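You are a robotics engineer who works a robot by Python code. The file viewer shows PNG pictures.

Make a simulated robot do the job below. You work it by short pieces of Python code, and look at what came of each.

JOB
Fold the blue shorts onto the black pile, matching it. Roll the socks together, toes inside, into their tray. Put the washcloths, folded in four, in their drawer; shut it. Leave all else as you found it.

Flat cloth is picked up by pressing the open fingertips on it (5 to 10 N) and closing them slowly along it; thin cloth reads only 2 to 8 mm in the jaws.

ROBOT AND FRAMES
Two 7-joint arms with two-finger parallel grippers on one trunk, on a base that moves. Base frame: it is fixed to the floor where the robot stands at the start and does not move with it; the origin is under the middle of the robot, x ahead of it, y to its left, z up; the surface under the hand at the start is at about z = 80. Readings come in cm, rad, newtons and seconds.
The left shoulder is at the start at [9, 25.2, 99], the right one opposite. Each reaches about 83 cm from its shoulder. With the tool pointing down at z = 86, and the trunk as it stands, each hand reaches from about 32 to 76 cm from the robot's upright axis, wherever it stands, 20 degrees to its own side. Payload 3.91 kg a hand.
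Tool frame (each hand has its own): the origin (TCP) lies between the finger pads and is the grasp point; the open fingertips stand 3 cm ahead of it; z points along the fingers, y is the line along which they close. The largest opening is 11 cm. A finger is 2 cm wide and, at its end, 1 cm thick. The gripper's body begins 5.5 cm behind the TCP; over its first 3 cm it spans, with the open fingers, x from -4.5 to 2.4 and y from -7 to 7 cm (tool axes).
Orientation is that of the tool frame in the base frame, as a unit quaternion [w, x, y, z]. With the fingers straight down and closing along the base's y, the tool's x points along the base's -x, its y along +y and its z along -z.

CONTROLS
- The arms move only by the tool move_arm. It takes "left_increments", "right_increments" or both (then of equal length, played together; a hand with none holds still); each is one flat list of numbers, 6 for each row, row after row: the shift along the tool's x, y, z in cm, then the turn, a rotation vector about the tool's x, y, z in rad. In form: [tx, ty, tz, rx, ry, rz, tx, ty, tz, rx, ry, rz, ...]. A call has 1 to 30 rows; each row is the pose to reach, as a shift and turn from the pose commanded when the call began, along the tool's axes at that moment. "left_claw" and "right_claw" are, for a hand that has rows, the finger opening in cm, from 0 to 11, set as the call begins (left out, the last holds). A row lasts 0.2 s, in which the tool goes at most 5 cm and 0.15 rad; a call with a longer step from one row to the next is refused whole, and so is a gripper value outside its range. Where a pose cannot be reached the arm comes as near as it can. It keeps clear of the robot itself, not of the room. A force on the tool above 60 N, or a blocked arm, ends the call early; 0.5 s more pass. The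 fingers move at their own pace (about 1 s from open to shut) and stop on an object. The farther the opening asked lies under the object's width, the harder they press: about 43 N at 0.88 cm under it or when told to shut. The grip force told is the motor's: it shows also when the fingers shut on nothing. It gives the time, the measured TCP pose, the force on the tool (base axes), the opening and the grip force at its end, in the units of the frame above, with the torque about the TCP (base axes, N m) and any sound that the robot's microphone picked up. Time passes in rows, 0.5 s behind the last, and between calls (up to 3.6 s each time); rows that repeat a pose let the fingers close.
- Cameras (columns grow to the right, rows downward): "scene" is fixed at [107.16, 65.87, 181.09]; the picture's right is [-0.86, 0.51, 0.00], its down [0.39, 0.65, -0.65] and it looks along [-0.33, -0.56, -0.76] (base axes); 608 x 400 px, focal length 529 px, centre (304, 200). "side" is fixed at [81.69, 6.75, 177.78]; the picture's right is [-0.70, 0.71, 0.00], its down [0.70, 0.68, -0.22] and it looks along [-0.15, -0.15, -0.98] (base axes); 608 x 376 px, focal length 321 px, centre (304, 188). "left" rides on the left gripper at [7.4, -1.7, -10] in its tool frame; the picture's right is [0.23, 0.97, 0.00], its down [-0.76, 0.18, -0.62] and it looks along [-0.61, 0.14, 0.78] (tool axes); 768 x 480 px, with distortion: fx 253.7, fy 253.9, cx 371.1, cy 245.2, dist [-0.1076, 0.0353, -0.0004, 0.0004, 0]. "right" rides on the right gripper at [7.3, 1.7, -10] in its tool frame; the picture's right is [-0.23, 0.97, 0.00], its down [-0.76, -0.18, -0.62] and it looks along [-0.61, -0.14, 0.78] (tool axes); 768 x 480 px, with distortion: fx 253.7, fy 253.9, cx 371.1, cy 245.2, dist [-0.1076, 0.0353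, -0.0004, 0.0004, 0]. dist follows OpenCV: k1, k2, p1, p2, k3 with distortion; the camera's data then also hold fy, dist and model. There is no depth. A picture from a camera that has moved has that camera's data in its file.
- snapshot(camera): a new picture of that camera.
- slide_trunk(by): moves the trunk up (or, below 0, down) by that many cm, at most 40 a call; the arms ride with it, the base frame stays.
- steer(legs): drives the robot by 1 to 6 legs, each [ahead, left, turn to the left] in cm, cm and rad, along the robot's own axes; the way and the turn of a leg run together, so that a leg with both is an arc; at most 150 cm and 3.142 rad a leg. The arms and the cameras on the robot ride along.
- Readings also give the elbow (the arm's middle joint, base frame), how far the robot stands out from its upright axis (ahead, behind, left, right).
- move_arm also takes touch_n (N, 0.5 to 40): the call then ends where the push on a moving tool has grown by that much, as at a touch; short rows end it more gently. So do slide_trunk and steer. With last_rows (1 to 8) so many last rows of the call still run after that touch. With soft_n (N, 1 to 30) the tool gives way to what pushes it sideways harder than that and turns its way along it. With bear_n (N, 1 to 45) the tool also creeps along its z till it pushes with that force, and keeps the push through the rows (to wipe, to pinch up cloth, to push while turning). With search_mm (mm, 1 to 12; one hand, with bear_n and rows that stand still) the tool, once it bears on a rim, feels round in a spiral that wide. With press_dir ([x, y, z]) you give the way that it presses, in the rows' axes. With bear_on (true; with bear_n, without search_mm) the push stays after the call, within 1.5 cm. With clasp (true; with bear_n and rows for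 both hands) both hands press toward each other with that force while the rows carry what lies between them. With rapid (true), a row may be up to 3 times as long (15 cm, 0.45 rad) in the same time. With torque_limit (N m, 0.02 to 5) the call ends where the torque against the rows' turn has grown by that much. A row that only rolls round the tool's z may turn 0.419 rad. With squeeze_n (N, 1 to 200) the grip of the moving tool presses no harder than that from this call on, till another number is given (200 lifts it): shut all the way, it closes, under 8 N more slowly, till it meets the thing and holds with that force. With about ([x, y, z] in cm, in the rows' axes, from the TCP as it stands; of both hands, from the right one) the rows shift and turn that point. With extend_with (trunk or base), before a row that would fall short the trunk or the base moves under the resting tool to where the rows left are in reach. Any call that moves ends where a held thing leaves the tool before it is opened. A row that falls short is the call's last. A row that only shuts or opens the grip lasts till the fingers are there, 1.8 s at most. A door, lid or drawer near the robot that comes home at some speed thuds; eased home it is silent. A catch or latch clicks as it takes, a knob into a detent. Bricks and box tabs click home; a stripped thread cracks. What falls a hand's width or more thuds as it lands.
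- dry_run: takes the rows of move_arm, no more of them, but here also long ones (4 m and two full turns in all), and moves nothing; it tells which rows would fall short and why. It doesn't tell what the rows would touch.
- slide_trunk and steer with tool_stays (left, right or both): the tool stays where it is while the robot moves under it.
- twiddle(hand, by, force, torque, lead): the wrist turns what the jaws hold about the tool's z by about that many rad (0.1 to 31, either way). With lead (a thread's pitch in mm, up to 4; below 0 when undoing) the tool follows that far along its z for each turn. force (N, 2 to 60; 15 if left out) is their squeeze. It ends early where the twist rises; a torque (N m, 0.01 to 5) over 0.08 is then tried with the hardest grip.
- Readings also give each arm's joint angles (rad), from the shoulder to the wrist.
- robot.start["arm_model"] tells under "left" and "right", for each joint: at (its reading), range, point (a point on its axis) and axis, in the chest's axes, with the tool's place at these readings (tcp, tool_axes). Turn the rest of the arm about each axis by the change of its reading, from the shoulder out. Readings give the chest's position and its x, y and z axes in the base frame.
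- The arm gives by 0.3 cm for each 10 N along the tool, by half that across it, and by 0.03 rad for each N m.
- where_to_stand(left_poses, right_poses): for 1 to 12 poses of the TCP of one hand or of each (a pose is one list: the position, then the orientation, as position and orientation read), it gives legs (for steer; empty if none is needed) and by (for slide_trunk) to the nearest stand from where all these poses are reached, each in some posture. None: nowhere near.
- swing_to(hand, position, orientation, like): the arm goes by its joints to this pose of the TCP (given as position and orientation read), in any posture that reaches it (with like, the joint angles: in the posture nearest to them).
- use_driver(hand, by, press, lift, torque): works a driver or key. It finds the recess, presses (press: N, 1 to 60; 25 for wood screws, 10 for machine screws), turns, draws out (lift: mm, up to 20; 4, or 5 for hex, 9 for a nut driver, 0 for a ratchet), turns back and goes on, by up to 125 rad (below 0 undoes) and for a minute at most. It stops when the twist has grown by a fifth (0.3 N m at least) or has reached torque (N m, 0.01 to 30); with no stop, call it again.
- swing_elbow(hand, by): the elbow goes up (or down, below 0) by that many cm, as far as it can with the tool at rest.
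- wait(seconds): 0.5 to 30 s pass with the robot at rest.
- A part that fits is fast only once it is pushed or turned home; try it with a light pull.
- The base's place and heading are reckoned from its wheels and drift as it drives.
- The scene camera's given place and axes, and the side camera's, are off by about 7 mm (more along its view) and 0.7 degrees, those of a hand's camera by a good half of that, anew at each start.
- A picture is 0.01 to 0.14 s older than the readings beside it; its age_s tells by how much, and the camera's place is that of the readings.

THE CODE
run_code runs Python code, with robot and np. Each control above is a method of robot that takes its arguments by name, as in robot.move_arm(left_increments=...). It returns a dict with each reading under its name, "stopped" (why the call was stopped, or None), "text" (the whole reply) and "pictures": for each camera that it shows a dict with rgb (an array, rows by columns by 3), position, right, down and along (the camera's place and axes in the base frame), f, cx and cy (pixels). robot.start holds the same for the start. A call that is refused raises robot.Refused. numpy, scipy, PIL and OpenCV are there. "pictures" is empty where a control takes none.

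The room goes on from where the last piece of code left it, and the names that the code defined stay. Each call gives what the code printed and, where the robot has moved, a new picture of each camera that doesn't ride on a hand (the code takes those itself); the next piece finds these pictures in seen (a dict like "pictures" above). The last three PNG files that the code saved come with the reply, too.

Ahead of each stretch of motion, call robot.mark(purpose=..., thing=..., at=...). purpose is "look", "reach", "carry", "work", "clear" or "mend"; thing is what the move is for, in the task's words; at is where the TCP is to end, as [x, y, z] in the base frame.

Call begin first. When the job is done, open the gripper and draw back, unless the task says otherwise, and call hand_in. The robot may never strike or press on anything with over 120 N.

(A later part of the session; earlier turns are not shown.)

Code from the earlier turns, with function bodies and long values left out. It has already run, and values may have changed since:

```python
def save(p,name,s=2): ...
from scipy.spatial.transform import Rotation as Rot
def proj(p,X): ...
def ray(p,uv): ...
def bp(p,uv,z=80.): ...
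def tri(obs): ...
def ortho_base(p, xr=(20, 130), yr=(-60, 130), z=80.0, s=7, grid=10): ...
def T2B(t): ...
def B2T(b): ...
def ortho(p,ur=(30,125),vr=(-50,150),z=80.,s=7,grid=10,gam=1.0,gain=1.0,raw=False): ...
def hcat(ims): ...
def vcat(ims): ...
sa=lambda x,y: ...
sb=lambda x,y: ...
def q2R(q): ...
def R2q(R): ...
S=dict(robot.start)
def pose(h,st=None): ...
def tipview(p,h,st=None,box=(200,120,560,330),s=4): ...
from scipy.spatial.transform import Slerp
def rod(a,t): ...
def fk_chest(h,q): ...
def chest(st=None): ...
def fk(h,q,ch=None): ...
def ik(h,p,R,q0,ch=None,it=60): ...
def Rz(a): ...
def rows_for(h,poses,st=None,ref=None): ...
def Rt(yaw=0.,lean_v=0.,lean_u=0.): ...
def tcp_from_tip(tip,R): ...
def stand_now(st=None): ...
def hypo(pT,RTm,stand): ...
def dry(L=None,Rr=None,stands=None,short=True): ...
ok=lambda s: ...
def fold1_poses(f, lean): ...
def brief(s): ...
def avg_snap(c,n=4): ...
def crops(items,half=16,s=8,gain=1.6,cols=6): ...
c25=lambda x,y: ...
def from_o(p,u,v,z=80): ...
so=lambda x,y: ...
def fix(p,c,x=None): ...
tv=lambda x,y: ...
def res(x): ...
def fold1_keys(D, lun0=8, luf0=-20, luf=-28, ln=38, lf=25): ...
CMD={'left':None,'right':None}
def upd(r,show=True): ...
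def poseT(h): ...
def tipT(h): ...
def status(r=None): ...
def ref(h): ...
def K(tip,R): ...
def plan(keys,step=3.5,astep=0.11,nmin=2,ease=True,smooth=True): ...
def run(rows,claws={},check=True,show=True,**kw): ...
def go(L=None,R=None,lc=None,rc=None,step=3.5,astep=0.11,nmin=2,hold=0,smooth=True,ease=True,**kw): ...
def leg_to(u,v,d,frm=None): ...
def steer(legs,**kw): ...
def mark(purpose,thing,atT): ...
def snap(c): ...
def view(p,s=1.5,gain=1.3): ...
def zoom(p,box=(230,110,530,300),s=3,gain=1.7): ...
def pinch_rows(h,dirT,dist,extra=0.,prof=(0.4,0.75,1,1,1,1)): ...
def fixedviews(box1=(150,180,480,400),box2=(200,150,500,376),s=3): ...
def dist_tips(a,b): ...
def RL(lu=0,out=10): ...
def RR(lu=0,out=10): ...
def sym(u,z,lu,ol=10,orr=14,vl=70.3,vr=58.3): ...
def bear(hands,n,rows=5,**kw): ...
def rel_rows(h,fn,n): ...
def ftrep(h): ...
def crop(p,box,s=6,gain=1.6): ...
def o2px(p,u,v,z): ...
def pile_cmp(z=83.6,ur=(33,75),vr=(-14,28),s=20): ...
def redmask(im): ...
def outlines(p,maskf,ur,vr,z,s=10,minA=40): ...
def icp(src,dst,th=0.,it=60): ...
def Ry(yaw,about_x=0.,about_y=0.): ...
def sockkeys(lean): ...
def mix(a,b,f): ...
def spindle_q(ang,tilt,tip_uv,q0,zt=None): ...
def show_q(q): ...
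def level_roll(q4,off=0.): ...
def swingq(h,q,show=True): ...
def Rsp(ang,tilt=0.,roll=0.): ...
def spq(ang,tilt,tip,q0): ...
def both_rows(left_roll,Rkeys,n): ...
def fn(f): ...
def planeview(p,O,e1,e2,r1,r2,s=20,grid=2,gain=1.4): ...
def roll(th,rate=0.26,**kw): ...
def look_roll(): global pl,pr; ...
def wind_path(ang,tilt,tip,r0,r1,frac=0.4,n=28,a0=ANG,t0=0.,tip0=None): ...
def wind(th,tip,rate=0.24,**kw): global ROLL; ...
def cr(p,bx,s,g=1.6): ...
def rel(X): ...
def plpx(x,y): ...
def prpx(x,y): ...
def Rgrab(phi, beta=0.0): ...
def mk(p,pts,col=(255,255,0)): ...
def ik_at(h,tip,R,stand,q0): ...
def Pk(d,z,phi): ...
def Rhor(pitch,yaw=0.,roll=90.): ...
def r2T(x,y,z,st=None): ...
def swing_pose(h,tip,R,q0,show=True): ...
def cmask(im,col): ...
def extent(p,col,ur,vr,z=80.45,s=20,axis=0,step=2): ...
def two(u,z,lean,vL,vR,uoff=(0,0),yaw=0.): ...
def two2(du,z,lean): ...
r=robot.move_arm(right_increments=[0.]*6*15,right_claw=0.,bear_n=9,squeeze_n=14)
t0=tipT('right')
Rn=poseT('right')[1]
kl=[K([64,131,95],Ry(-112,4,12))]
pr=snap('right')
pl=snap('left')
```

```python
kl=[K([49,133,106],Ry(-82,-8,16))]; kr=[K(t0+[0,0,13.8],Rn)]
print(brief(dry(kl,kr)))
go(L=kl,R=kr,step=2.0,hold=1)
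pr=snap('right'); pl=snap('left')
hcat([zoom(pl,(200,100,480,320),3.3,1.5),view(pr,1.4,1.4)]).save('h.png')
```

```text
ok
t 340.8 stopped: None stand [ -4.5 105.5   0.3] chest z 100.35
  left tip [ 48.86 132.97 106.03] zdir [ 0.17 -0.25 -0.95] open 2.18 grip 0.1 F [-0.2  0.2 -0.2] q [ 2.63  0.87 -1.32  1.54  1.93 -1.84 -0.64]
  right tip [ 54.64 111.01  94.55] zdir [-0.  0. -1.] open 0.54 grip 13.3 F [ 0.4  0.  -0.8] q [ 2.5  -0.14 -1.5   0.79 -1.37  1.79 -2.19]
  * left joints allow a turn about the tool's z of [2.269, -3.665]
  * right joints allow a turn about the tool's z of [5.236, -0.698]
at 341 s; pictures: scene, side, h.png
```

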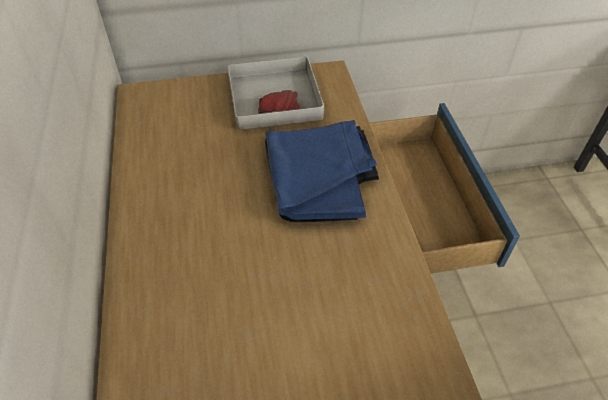

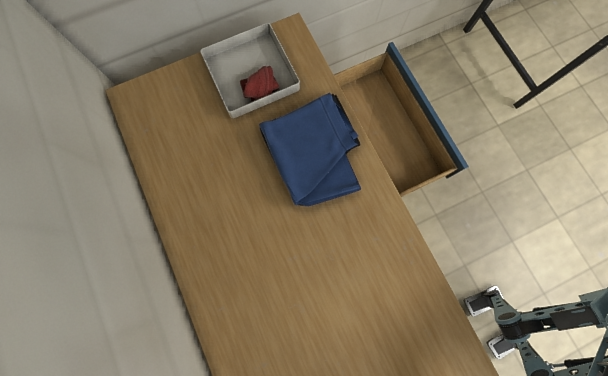

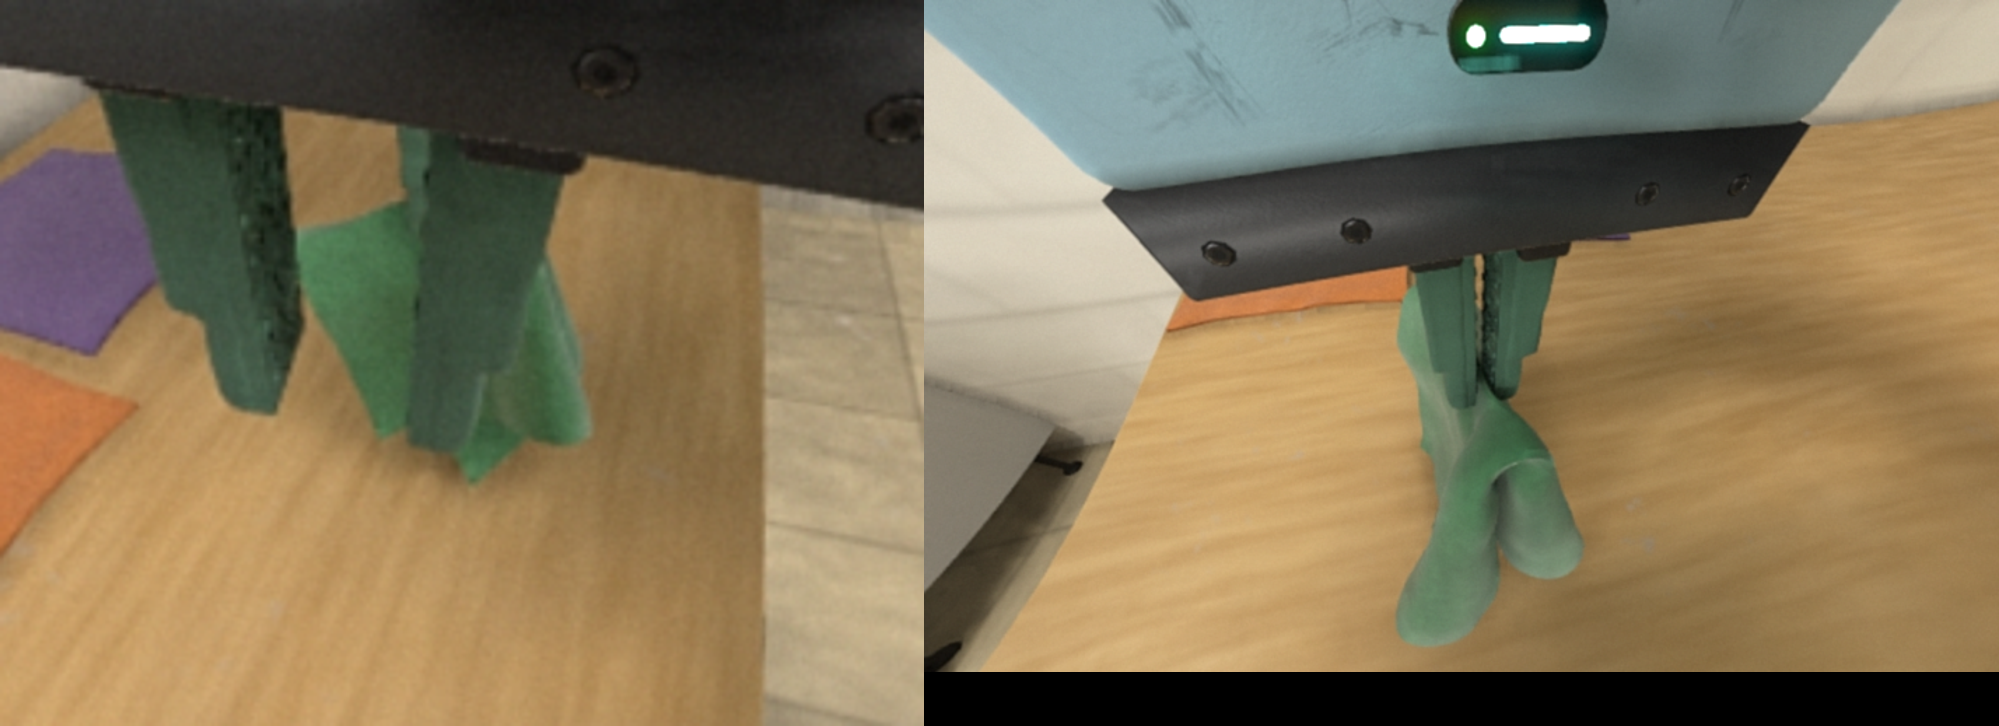

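```python
robot.mark(purpose='look',thing='hanging green washcloth',at=[float(x) for x in pose('left')[0]])
r=robot.move_arm(left_increments=[0.]*12,left_claw=9.); upd(r,False)
pl=fix(avg_snap('left',4),'left'); pr=fix(avg_snap('right',4),'right')
hcat([zoom(pl,(260,110,440,290),5,1.5),planeview(pl,[0,111.5,0],[-1,0,0],[0,0,1],(-66,-44),(77,99),40)]).save('h.png')
```

```text
at 342 s; pictures: scene, side, h.png
```

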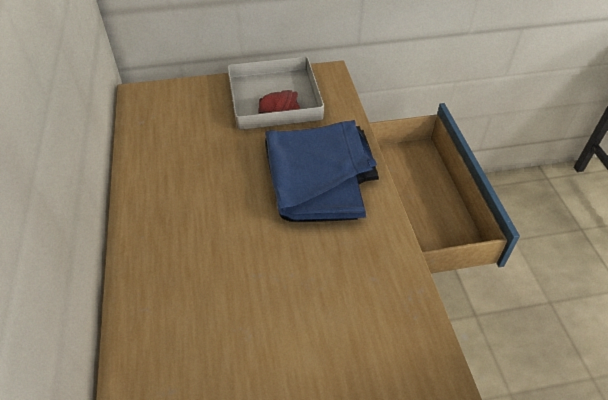

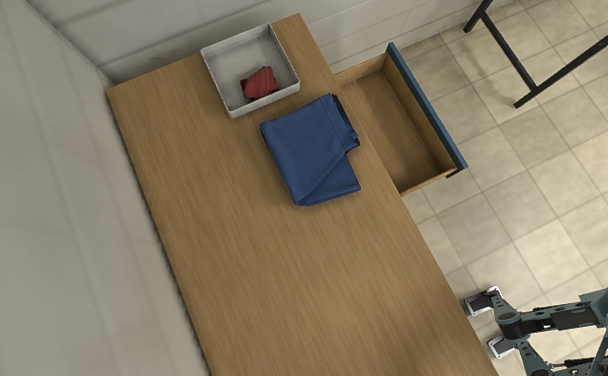

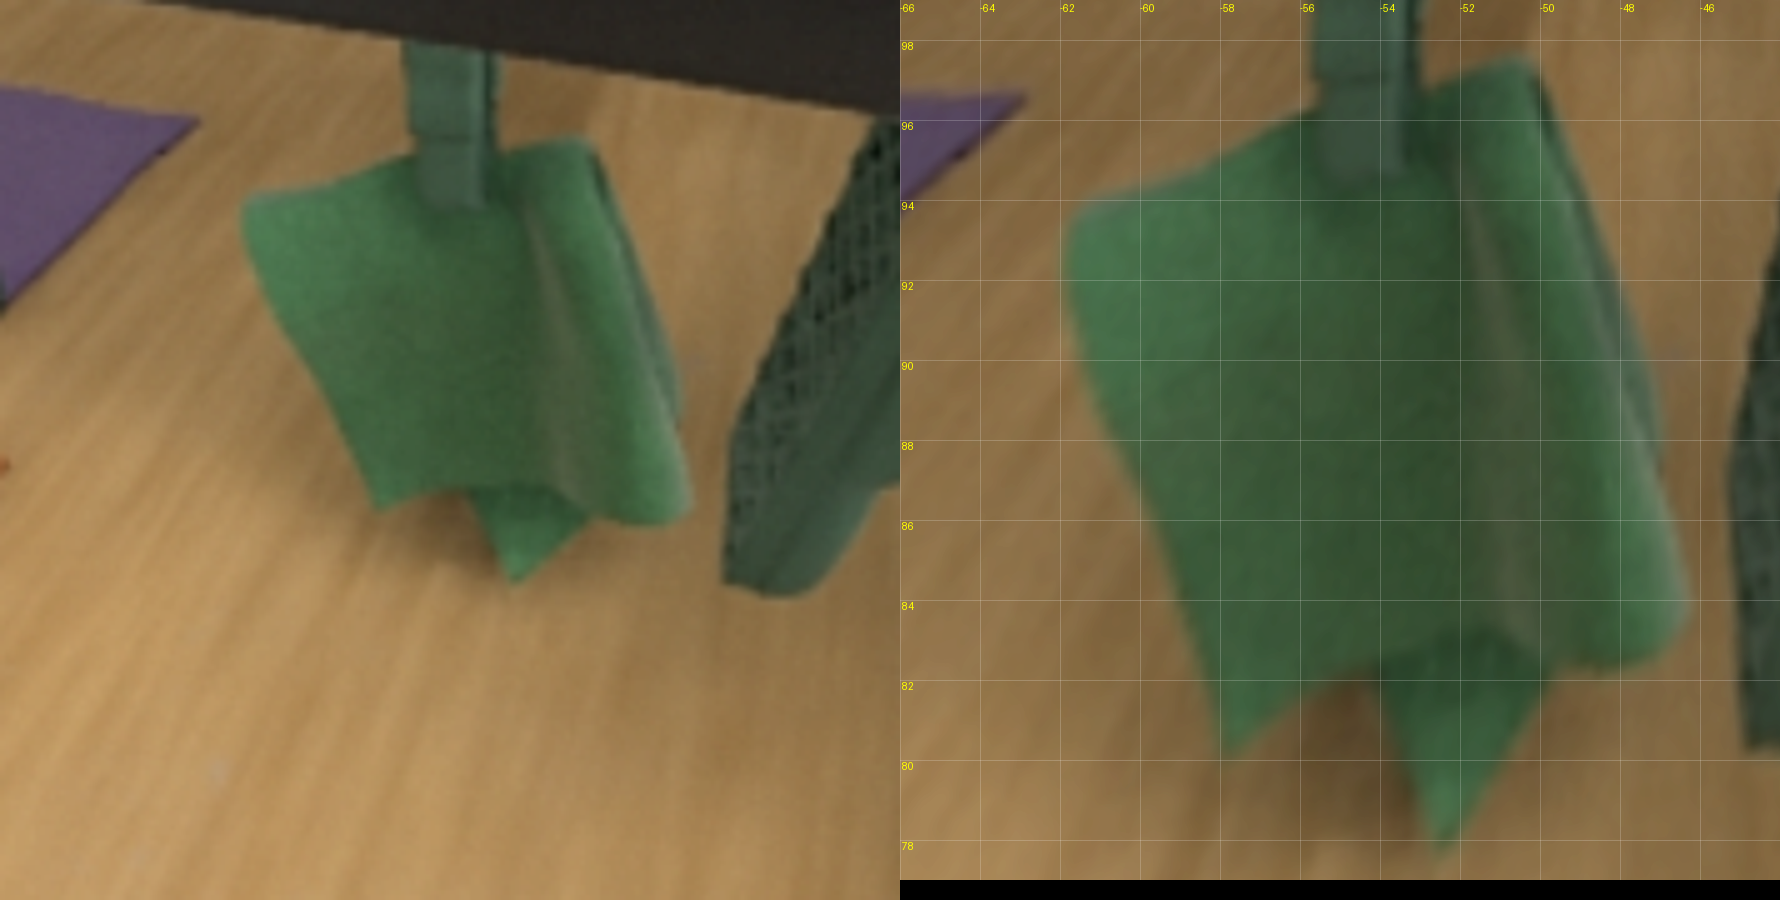

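```python
Rtl=Ry(-112,0,-78); tp=np.array([49,104.,101.])
sl=Slerp([0,1],Rot.from_matrix([poseT('right')[1],Rtl]))
kr=[K([53,108.5,99],sl(0.35).as_matrix()),K(tp,Rtl)]
kl=[K([47,134,107],Ry(-86,-8,18)),K([45,134,108],Ry(-90,-8,22))]
rows=plan({'left':kl,'right':kr},3,0.12); print(len(rows['left']),dry(rows['left'],rows['right']))
print(Rtl.round(2))
```

```text
21 every row is in reach
[[ 0.08  0.93  0.37]
 [ 0.19 -0.37  0.91]
 [ 0.98  0.   -0.21]]
at 342 s; pictures: scene, side
```

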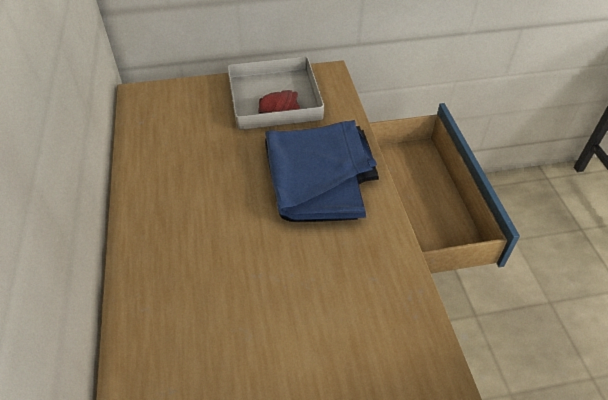

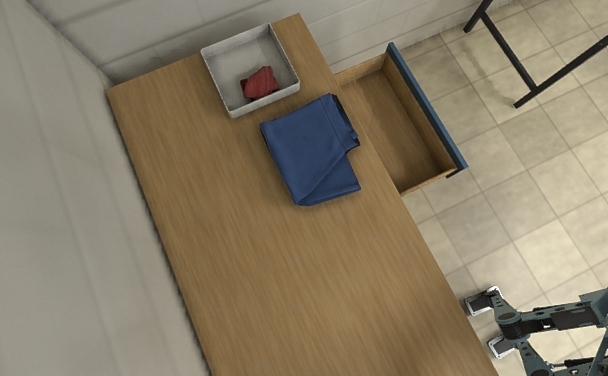

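```python
RgR=Ry(-90,0,-12); tp=np.array([50,102.,100.])
RgL=Ry(-90,0,66)
gp=tp+[0,3.2,-2.4]
kr=[K([53,108,98.5],Ry(-30,0,-4)),K(tp,RgR)]
kl=[K([49.5,126,104],Ry(-86,-4,36)),K(gp-8*RgL[:,2],RgL)]
rows=plan({'left':kl,'right':kr},3,0.11); print(len(rows['left']),dry(rows['left']+[K(gp,RgL)],rows['right']+[kr[-1]]))
mark('mend','green washcloth: take it by both crease folds with the left hand',gp-3*RgL[:,2])
go(L=kl,R=kr,lc=9.5,step=3,hold=2)
pl=fix(avg_snap('left',3),'left'); pr=fix(avg_snap('right',3),'right')
hcat([view(pl,1.25,1.5),view(pr,1.25,1.4)]).save('h.png')
```

```text
17 every row is in reach
t 346.1 stopped: None stand [ -4.5 105.5   0.3] chest z 100.4
  left tip [ 49.93 112.45 100.76] zdir [ 0.01 -0.91 -0.41] open 9.54 grip 0.0 F [-0.2 -0.1  0.2] q [ 2.13  0.79 -1.15  1.69  2.3  -1.04 -0.76]
  right tip [ 50.03 102.   100.01] zdir [-0.    0.21 -0.98] open 0.49 grip 11.3 F [ 0.2  0.5 -0.6] q [ 2.6   0.33 -1.48  1.35 -1.14  1.67 -0.45]
  * left_mean force [-0.16, 0.0, 0.13]
  * right_mean force [0.46, 0.37, -0.53]
  * left joints allow a turn about the tool's z of [2.443, -4.014]
  * right joints allow a turn about the tool's z of [3.665, -2.618]
at 347 s; pictures: scene, side, h.png
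```

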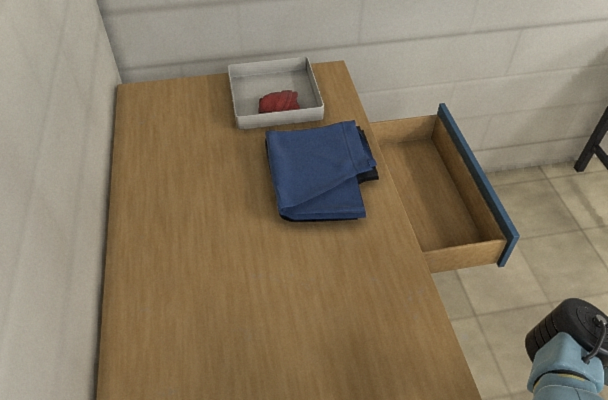

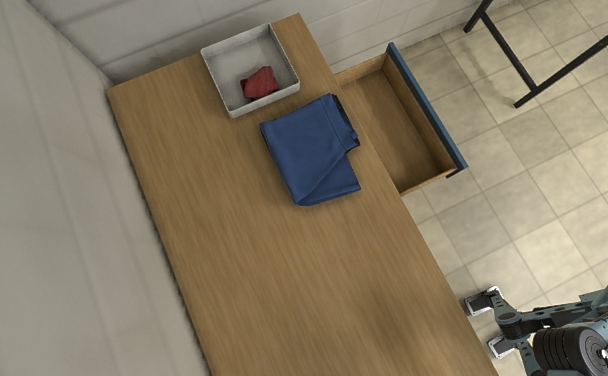

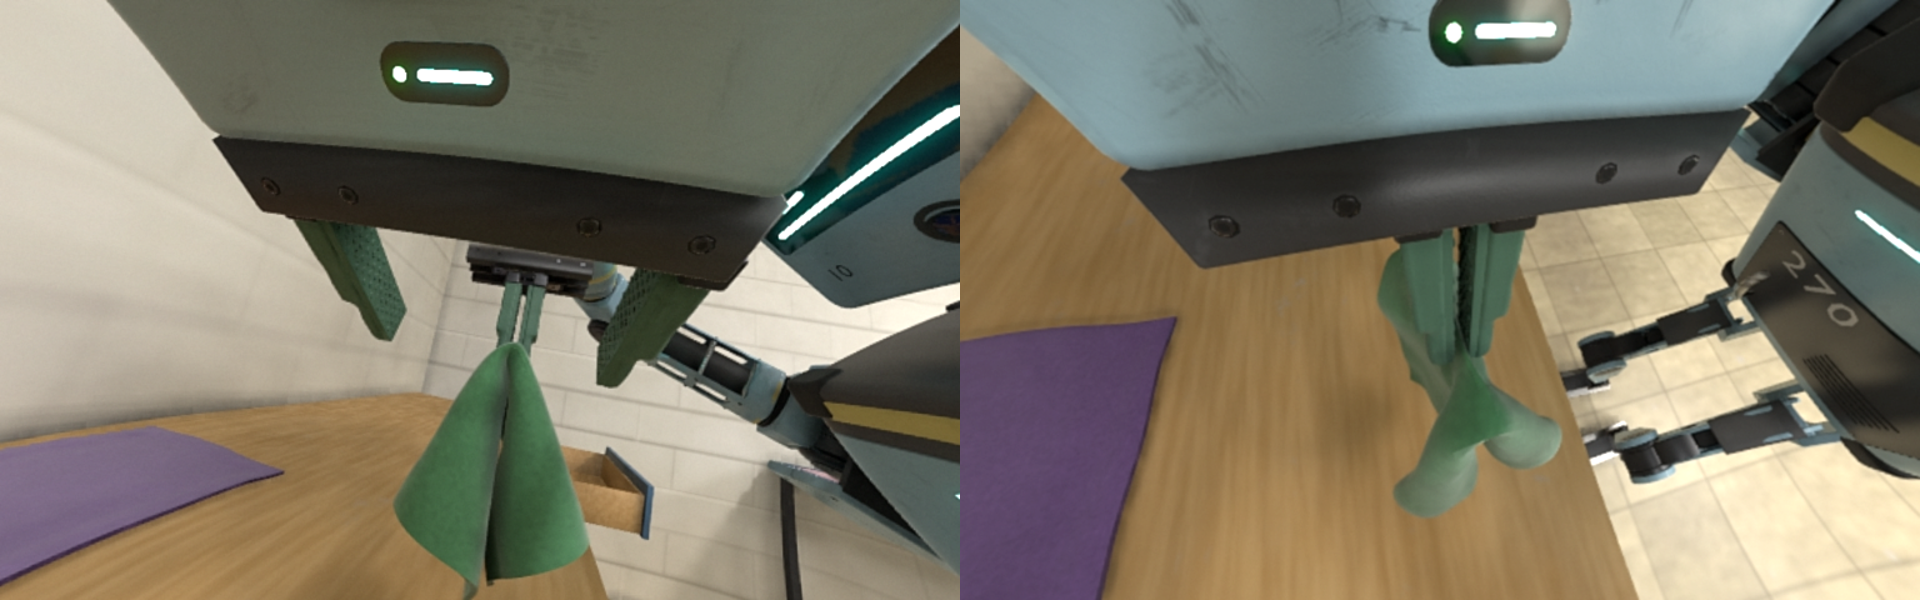

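```python
def L125(x,y): return (767-x/1.25,479-y/1.25)
def R125(x,y): return (767-(x-960)/1.25,479-y/1.25)
for nm,obs in (('apex',[(pl,L125(512,348)),(pr,R125(1489,437))]),('far nose bottom',[(pl,L125(420,530)),(pr,R125(1420,514))]),('near nose bottom',[(pl,L125(560,568)),(pr,R125(1535,467))])):
    X,e=tri(obs); print(nm,B2T(X).round(1),e)
hcat([planeview(pl,[0,107,0],[-1,0,0],[0,0,1],(-58,-42),(85,106),36),planeview(pr,[0,0,97],[-1,0,0],[0,-1,0],(-58,-42),(-114,-94),36)]).save('o.png')
```

```text
apex [ 49.7 106.2 101.3] [array([1.6, 0.1]), array([-2.7,  0.9])]
far nose bottom [ 52.8 109.4  90.8] [array([9.6, 3.1]), array([-8. ,  3.8])]
near nose bottom [ 45.2 108.7  90.5] [array([ 5.8, -0. ]), array([-4.2,  0.9])]
at 347 s; pictures: o.png
```

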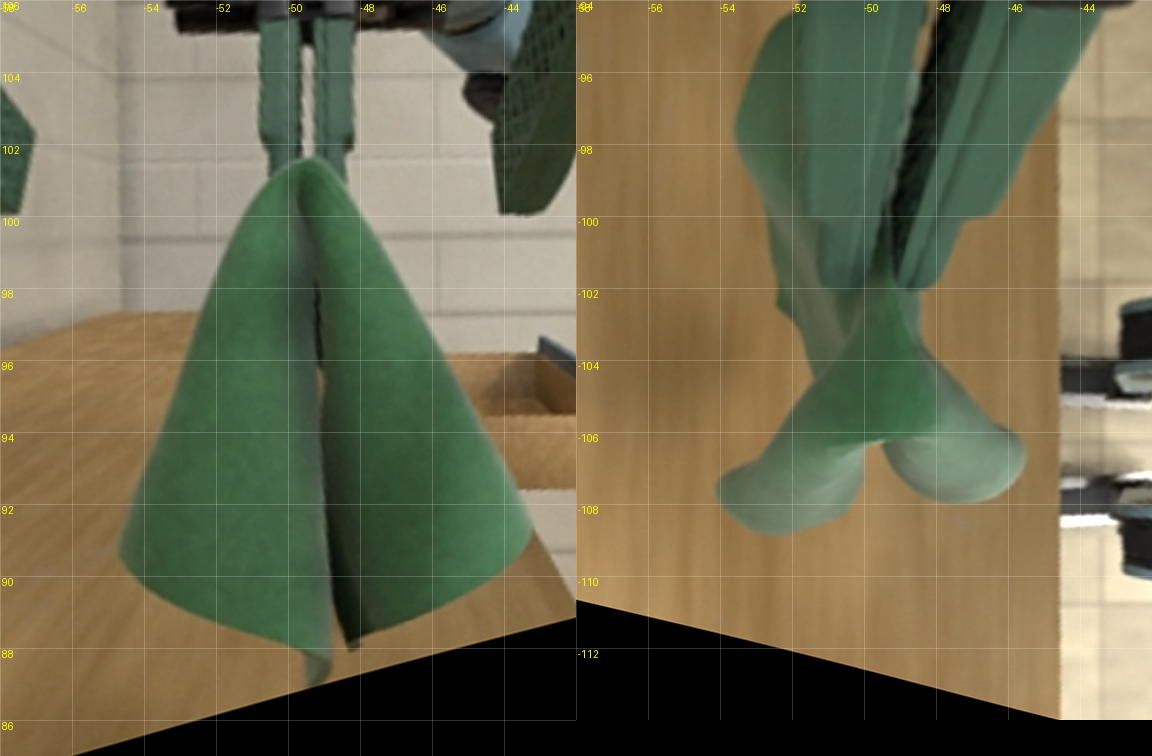

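```python
gp=np.array([49.6,104.4,99.5])
print(brief(dry([K(gp,RgL)],None)))
go(L=[K(gp,RgL)],lc=7,step=2.2,show=False)
r=robot.move_arm(left_increments=[0.]*12,left_claw=0.,squeeze_n=9); upd(r)
if S['left_opening']>1.6:
    r=robot.move_arm(left_increments=[0.]*6*6); upd(r)
pl=snap('left'); pr=snap('right')
hcat([view(pl,1.25,1.5),view(pr,1.25,1.4)]).save('h.png')
```

```text
ok
t 352.8 stopped: None stand [ -4.5 105.5   0.3] chest z 100.3
  left tip [ 49.61 104.35  99.42] zdir [ 0.01 -0.91 -0.41] open 1.1 grip 9.3 F [-0.2  1.3  0.1] q [ 2.16  0.64 -1.23  1.7   2.19 -0.89 -0.64]
  right tip [ 50.03 101.96 100.02] zdir [-0.    0.21 -0.98] open 0.49 grip 11.6 F [ 0.4 -0.8 -0.5] q [ 2.6   0.32 -1.48  1.35 -1.14  1.67 -0.45]
  * left_mean force [-0.21, 0.33, -0.03]
  * right_mean force [0.6, 0.23, -0.61]
  * left joints allow a turn about the tool's z of [2.443, -4.014]
at 353 s; pictures: scene, side, h.png
```

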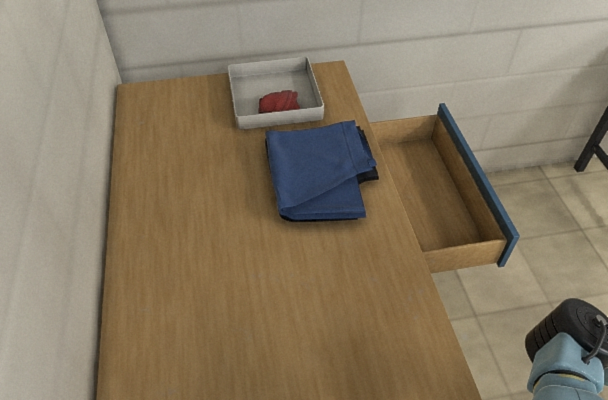

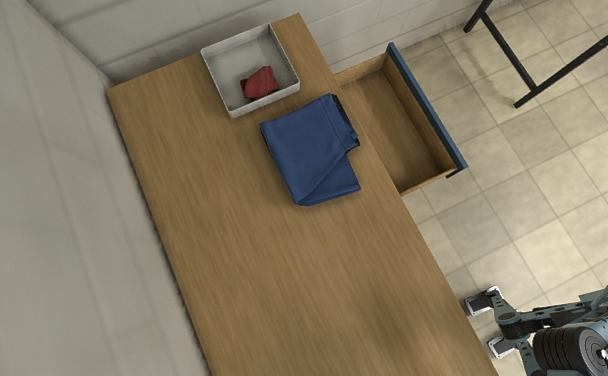

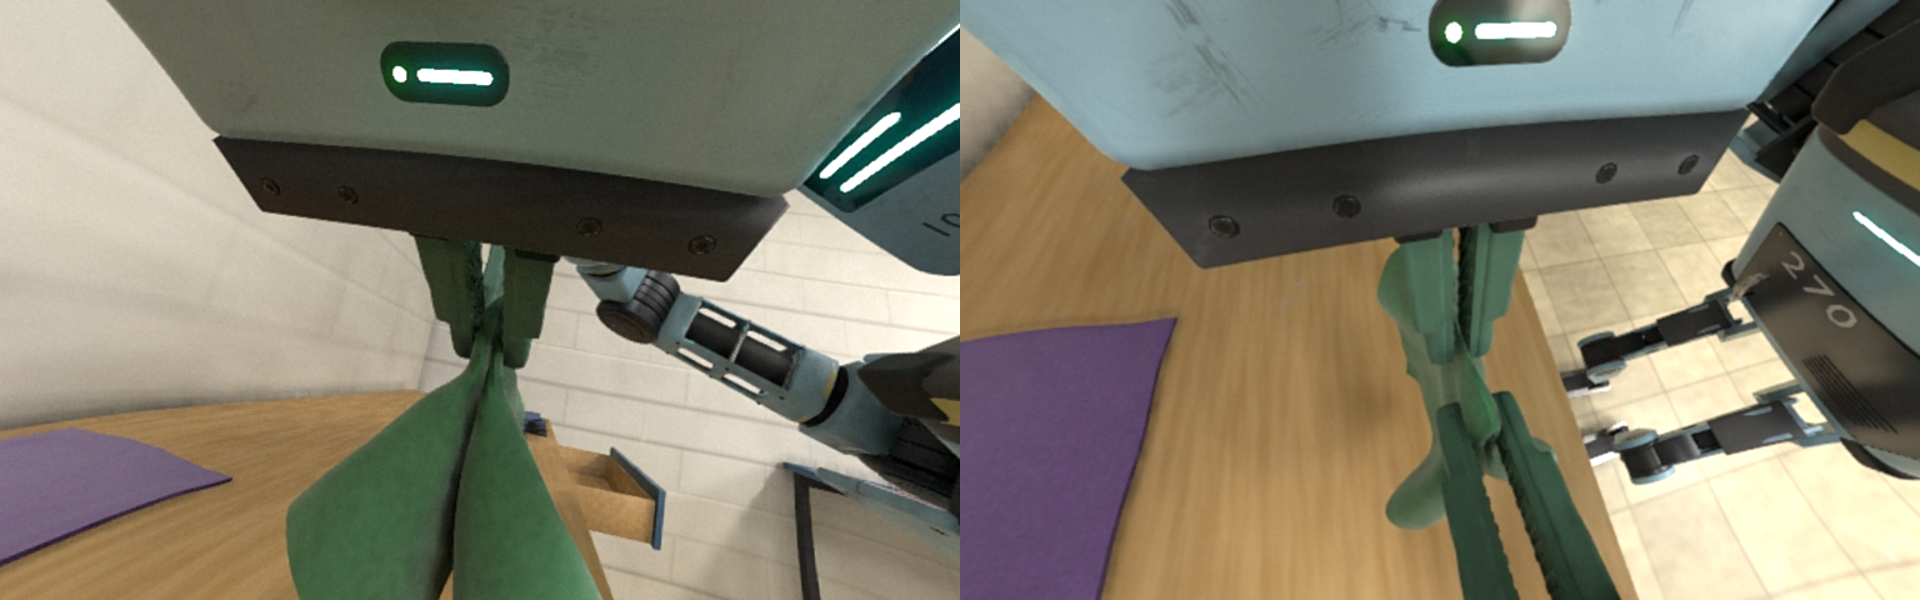

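```python
Rr_=poseT('right')[1]; tr=tipT('right')
mark('mend','green washcloth: let it hang from its folded corner',[50,106,105])
go(R=[K(tr-0.3*Rr_[:,2],Rr_)],rc=3.5,nmin=3,squeeze_n=200,show=False)
kr=[K(tr+[0,-3.0,2.8],Ry(-90,0,-20)),K([50,95,102],Ry(-90,0,-42)),K([50,93,98],Ry(-90,0,-60))]
kl=[K(gp+[0,0.3,0.2],Ry(-90,0,58)),K([50,106,101],Ry(-75,0,30)),K([50,108,102],Ry(-45,0,5))]
print(brief(dry(kl,kr)))
go(L=kl,R=kr,step=2.5,hold=3)
pl=fix(avg_snap('left',3),'left'); pr=fix(avg_snap('right',3),'right')
hcat([view(pl,1.25,1.5),view(pr,1.25,1.4)]).save('h.png')
```

```text
ok
t 358.1 stopped: None stand [ -4.6 105.5   0.3] chest z 100.34
  left tip [ 50.02 107.95 101.96] zdir [ 0.06 -0.06 -1.  ] open 1.07 grip 7.4 F [-0.4  0.1 -0.3] q [ 2.74  0.2  -1.61  1.26  2.02 -1.7   0.31]
  right tip [50.08 93.   98.01] zdir [ 0.    0.87 -0.5 ] open 3.5 grip 0.0 F [1.5 1.7 0.5] q [ 2.12  0.91 -1.16  1.69 -0.84  1.16 -0.83]
  * left_mean force [-0.27, 0.21, -0.25]
  * right_mean force [2.13, 1.27, 0.41]
  * left joints allow a turn about the tool's z of [3.316, -2.793]
  * right joints allow a turn about the tool's z of [4.363, -2.269]
at 358 s; pictures: scene, side, h.png
```

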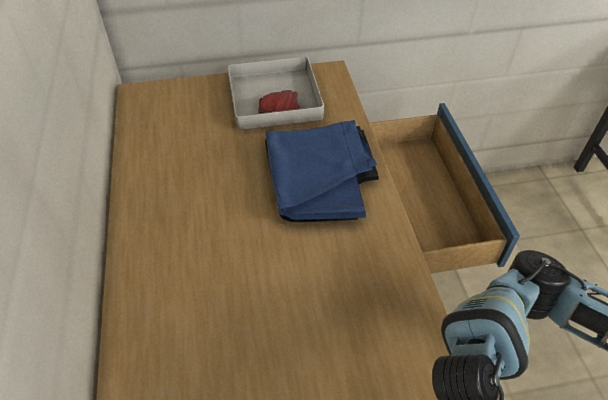

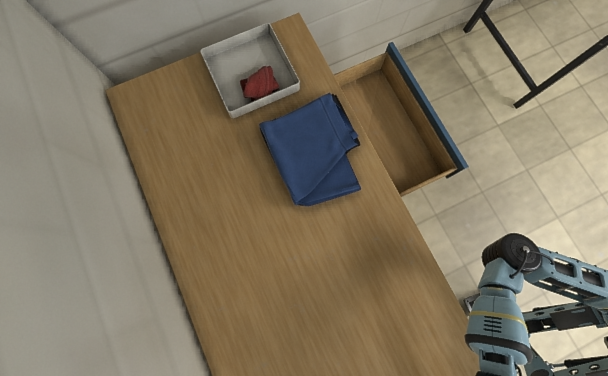

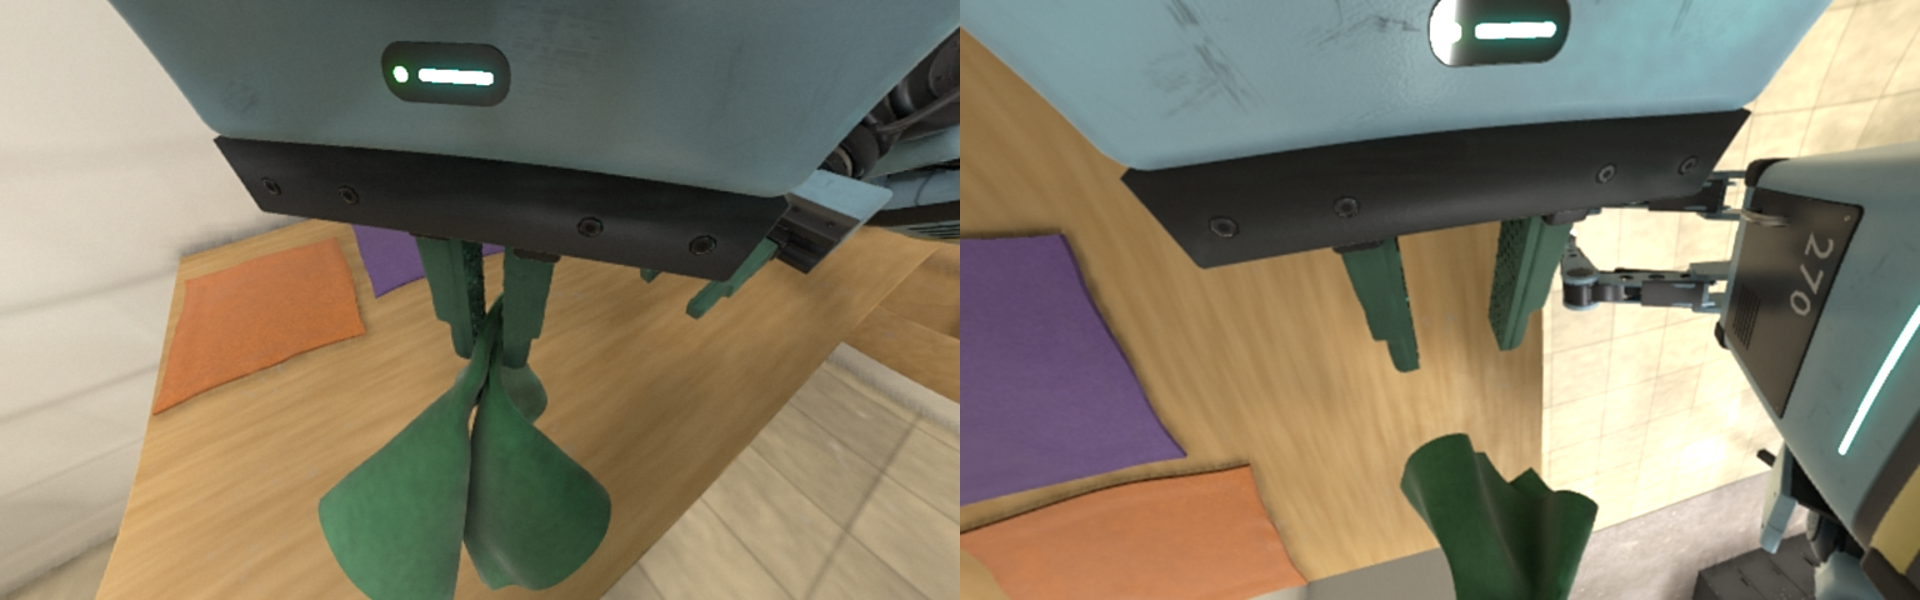

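```python
dd=np.array([-0.707,0.707,0]); E=np.array([46.5,117.5,0])
def Dk(s,z,lean): return K(E-s*dd+[0,0,z],Ry(45,lean,0))
kl=[K([55,108,100],Ry(10,4,0)),Dk(14,96,12),Dk(9.5,91.5,22),Dk(4,86,30),Dk(0,82.3,36)]
kr=[K([50,90,98],Ry(-80,0,-45)),K([50,88,98],Ry(-60,0,-25)),K([50,88,98],Ry(-50,0,-18)),K([50,88,98],Ry(-40,0,-10)),K([50,88,98],Ry(-30,0,-4))]
print(brief(dry(kl,kr)))
mark('mend','lay the green washcloth down to open it out',E+[0,0,85])
go(L=kl,R=kr,step=2.2,astep=0.13)
pl=fix(avg_snap('left',3),'left'); pr=fix(avg_snap('right',3),'right')
hcat([view(pl,1.25,1.5),view(pr,1.25,1.4)]).save('h.png')
hcat([ortho(p,(40,68),(96,128),81,22,grid=2,gain=1.4) for p in (pl,pr)]).save('o.png')
```

```text
ok
t 363.4 stopped: None stand [ -4.6 105.5   0.3] chest z 100.43
  left tip [ 46.43 117.48  82.23] zdir [ 0.42 -0.41 -0.81] open 1.05 grip 6.5 F [-0.1  0.1  0. ] q [ 2.53  0.88 -1.92  2.23  1.29 -0.86  2.26]
  right tip [50.04 88.05 98.02] zdir [-0.06  0.03 -1.  ] open 3.5 grip 0.0 F [0.4 0.1 0. ] q [ 2.58  0.56 -1.51  1.45 -1.2   1.87 -1.65]
  * left joints allow a turn about the tool's z of [5.411, -0.698]
  * right joints allow a turn about the tool's z of [4.712, -1.396]
at 364 s; pictures: scene, side, h.png, o.png
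```

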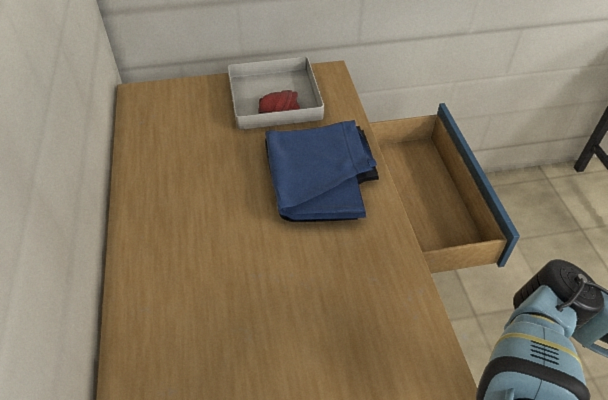

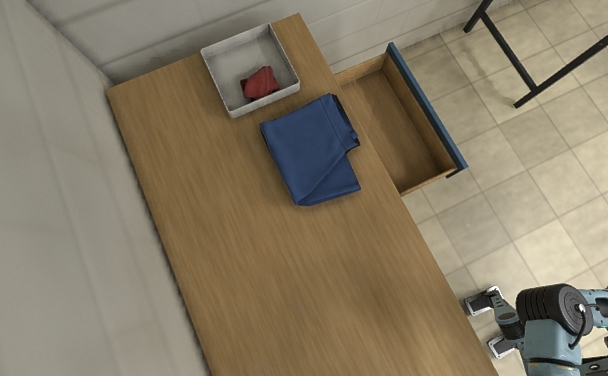

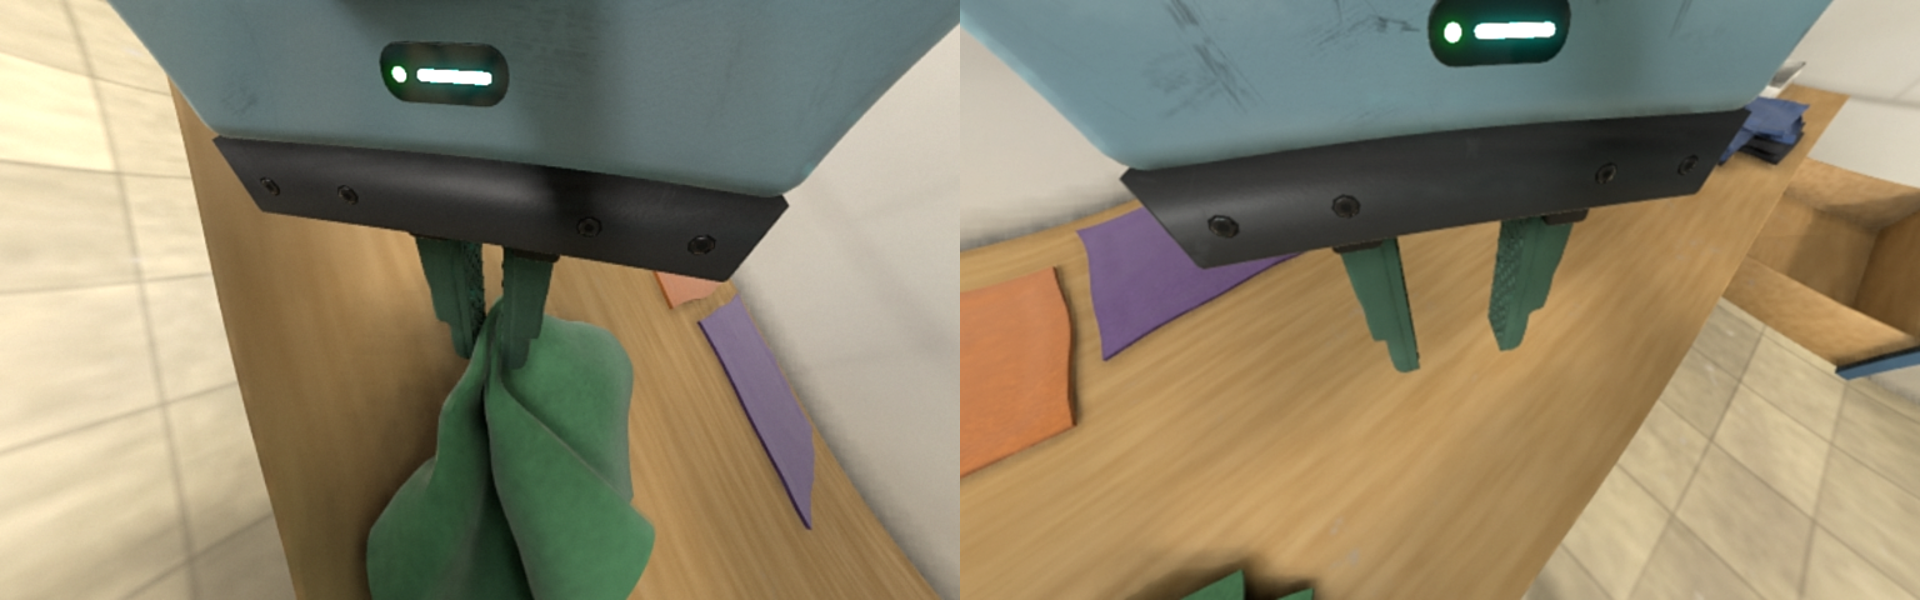

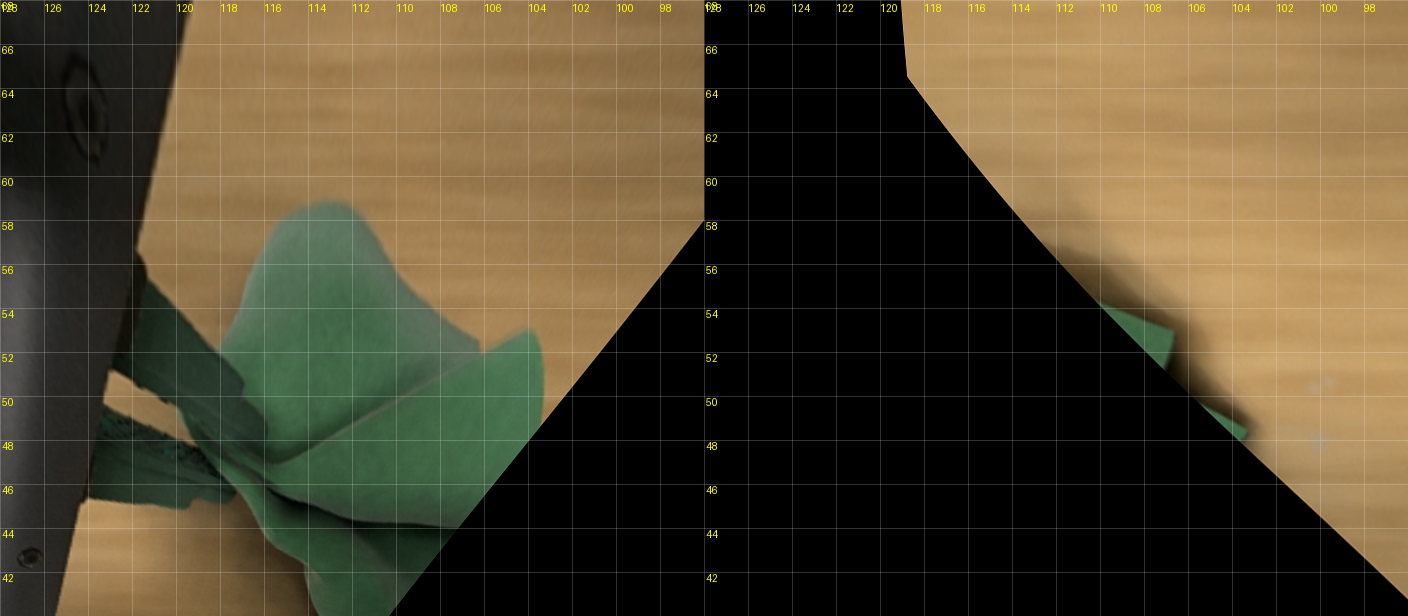

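```python
Rl_=poseT('left')[1]; tl=tipT('left')
go(L=[K(tl+[0,0,0.4],Rl_)],lc=3.2,nmin=3,squeeze_n=200,show=False)
kl=[K(tl-4*Rl_[:,2]+[0,0,0.6],Rl_),K([45,116,92],Ry(25,15,0)),K([47,113,95],Ry(10,0,0))]
print(brief(dry(kl,None)))
mark('mend','find the corners of the green washcloth',[47,113,98])
go(L=kl,step=3)
pl=fix(avg_snap('left',4),'left'); pr=fix(avg_snap('right',3),'right')
hcat([zoom(pl,(250,0,600,260),3,1.5),ortho(pl,(36,66),(96,126),81,26,grid=2,gain=1.5)]).save('o.png')
```

```text
ok
t 367.7 stopped: None stand [ -4.6 105.5   0.3] chest z 100.47
  left tip [ 46.91 112.92  94.96] zdir [-0. -0. -1.] open 3.16 grip 0.1 F [-0.3  0.2  0. ] q [ 2.66  0.37 -1.66  1.56  2.   -1.66  1.36]
  right tip [50.04 88.03 97.99] zdir [-0.06  0.03 -1.  ] open 3.5 grip 0.1 F [ 0.2  0.1 -0.2] q [ 2.57  0.56 -1.51  1.45 -1.2   1.87 -1.65]
  * left joints allow a turn about the tool's z of [4.363, -1.745]
at 368 s; pictures: scene, side, o.png
```

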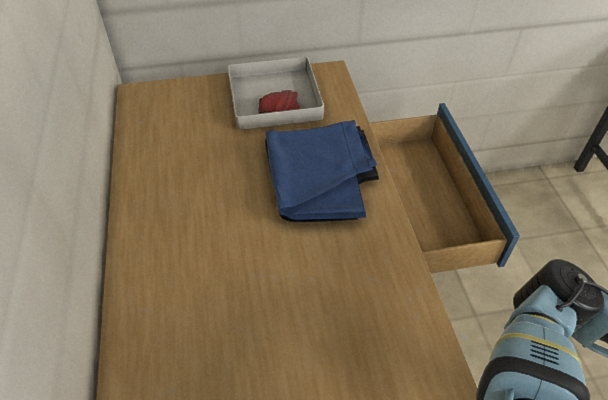

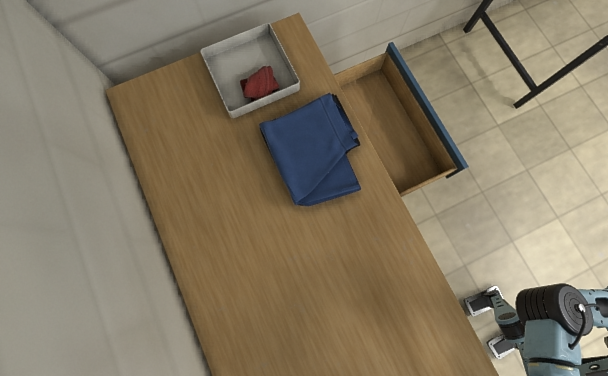

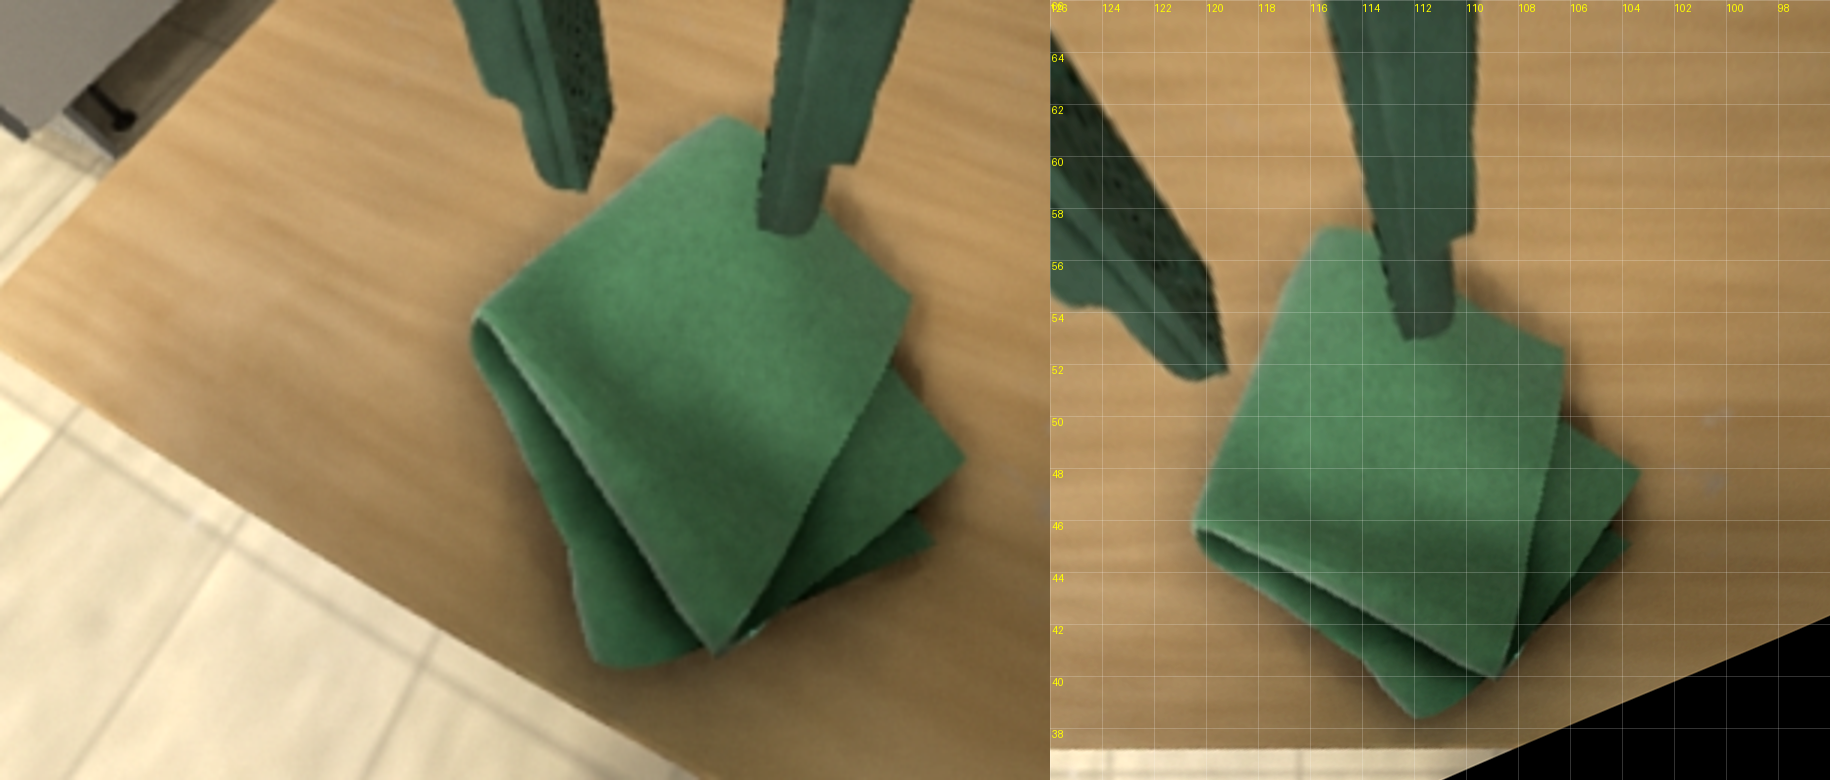

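```python
PLa=pl
c1=np.array([0.42,-0.91,0]); C1=np.array([52.4,106.3,0])
R1=Ry(25,-6,0)
print(R1[:,1].round(2))
mark('mend','top corner of the green washcloth',C1-1.8*c1+[0,0,84])
go(L=[K(C1-1.8*c1+[0,0,85],R1)],lc=4.4,step=3)
pl=fix(avg_snap('left',3),'left')
hcat([zoom(pl,(200,0,600,290),2.7,1.5),ortho(pl,(38,62),(98,122),81.3,32,grid=2,gain=1.5)]).save('o.png')
```

```text
[-0.42  0.9   0.1 ]
t 369.6 stopped: None stand [ -4.5 105.5   0.3] chest z 100.34
  left tip [ 51.68 107.95  84.95] zdir [-0.04  0.1  -0.99] open 4.35 grip 0.0 F [-0.1  0.2  0.1] q [ 2.5   0.12 -1.8   1.27  1.91 -1.59  1.53]
  right tip [50.06 88.01 98.02] zdir [-0.06  0.03 -1.  ] open 3.5 grip 0.0 F [ 0.3  0.2 -0.3] q [ 2.58  0.56 -1.51  1.45 -1.2   1.87 -1.65]
  * left joints allow a turn about the tool's z of [4.538, -1.745]
at 370 s; pictures: scene, side, o.png
```

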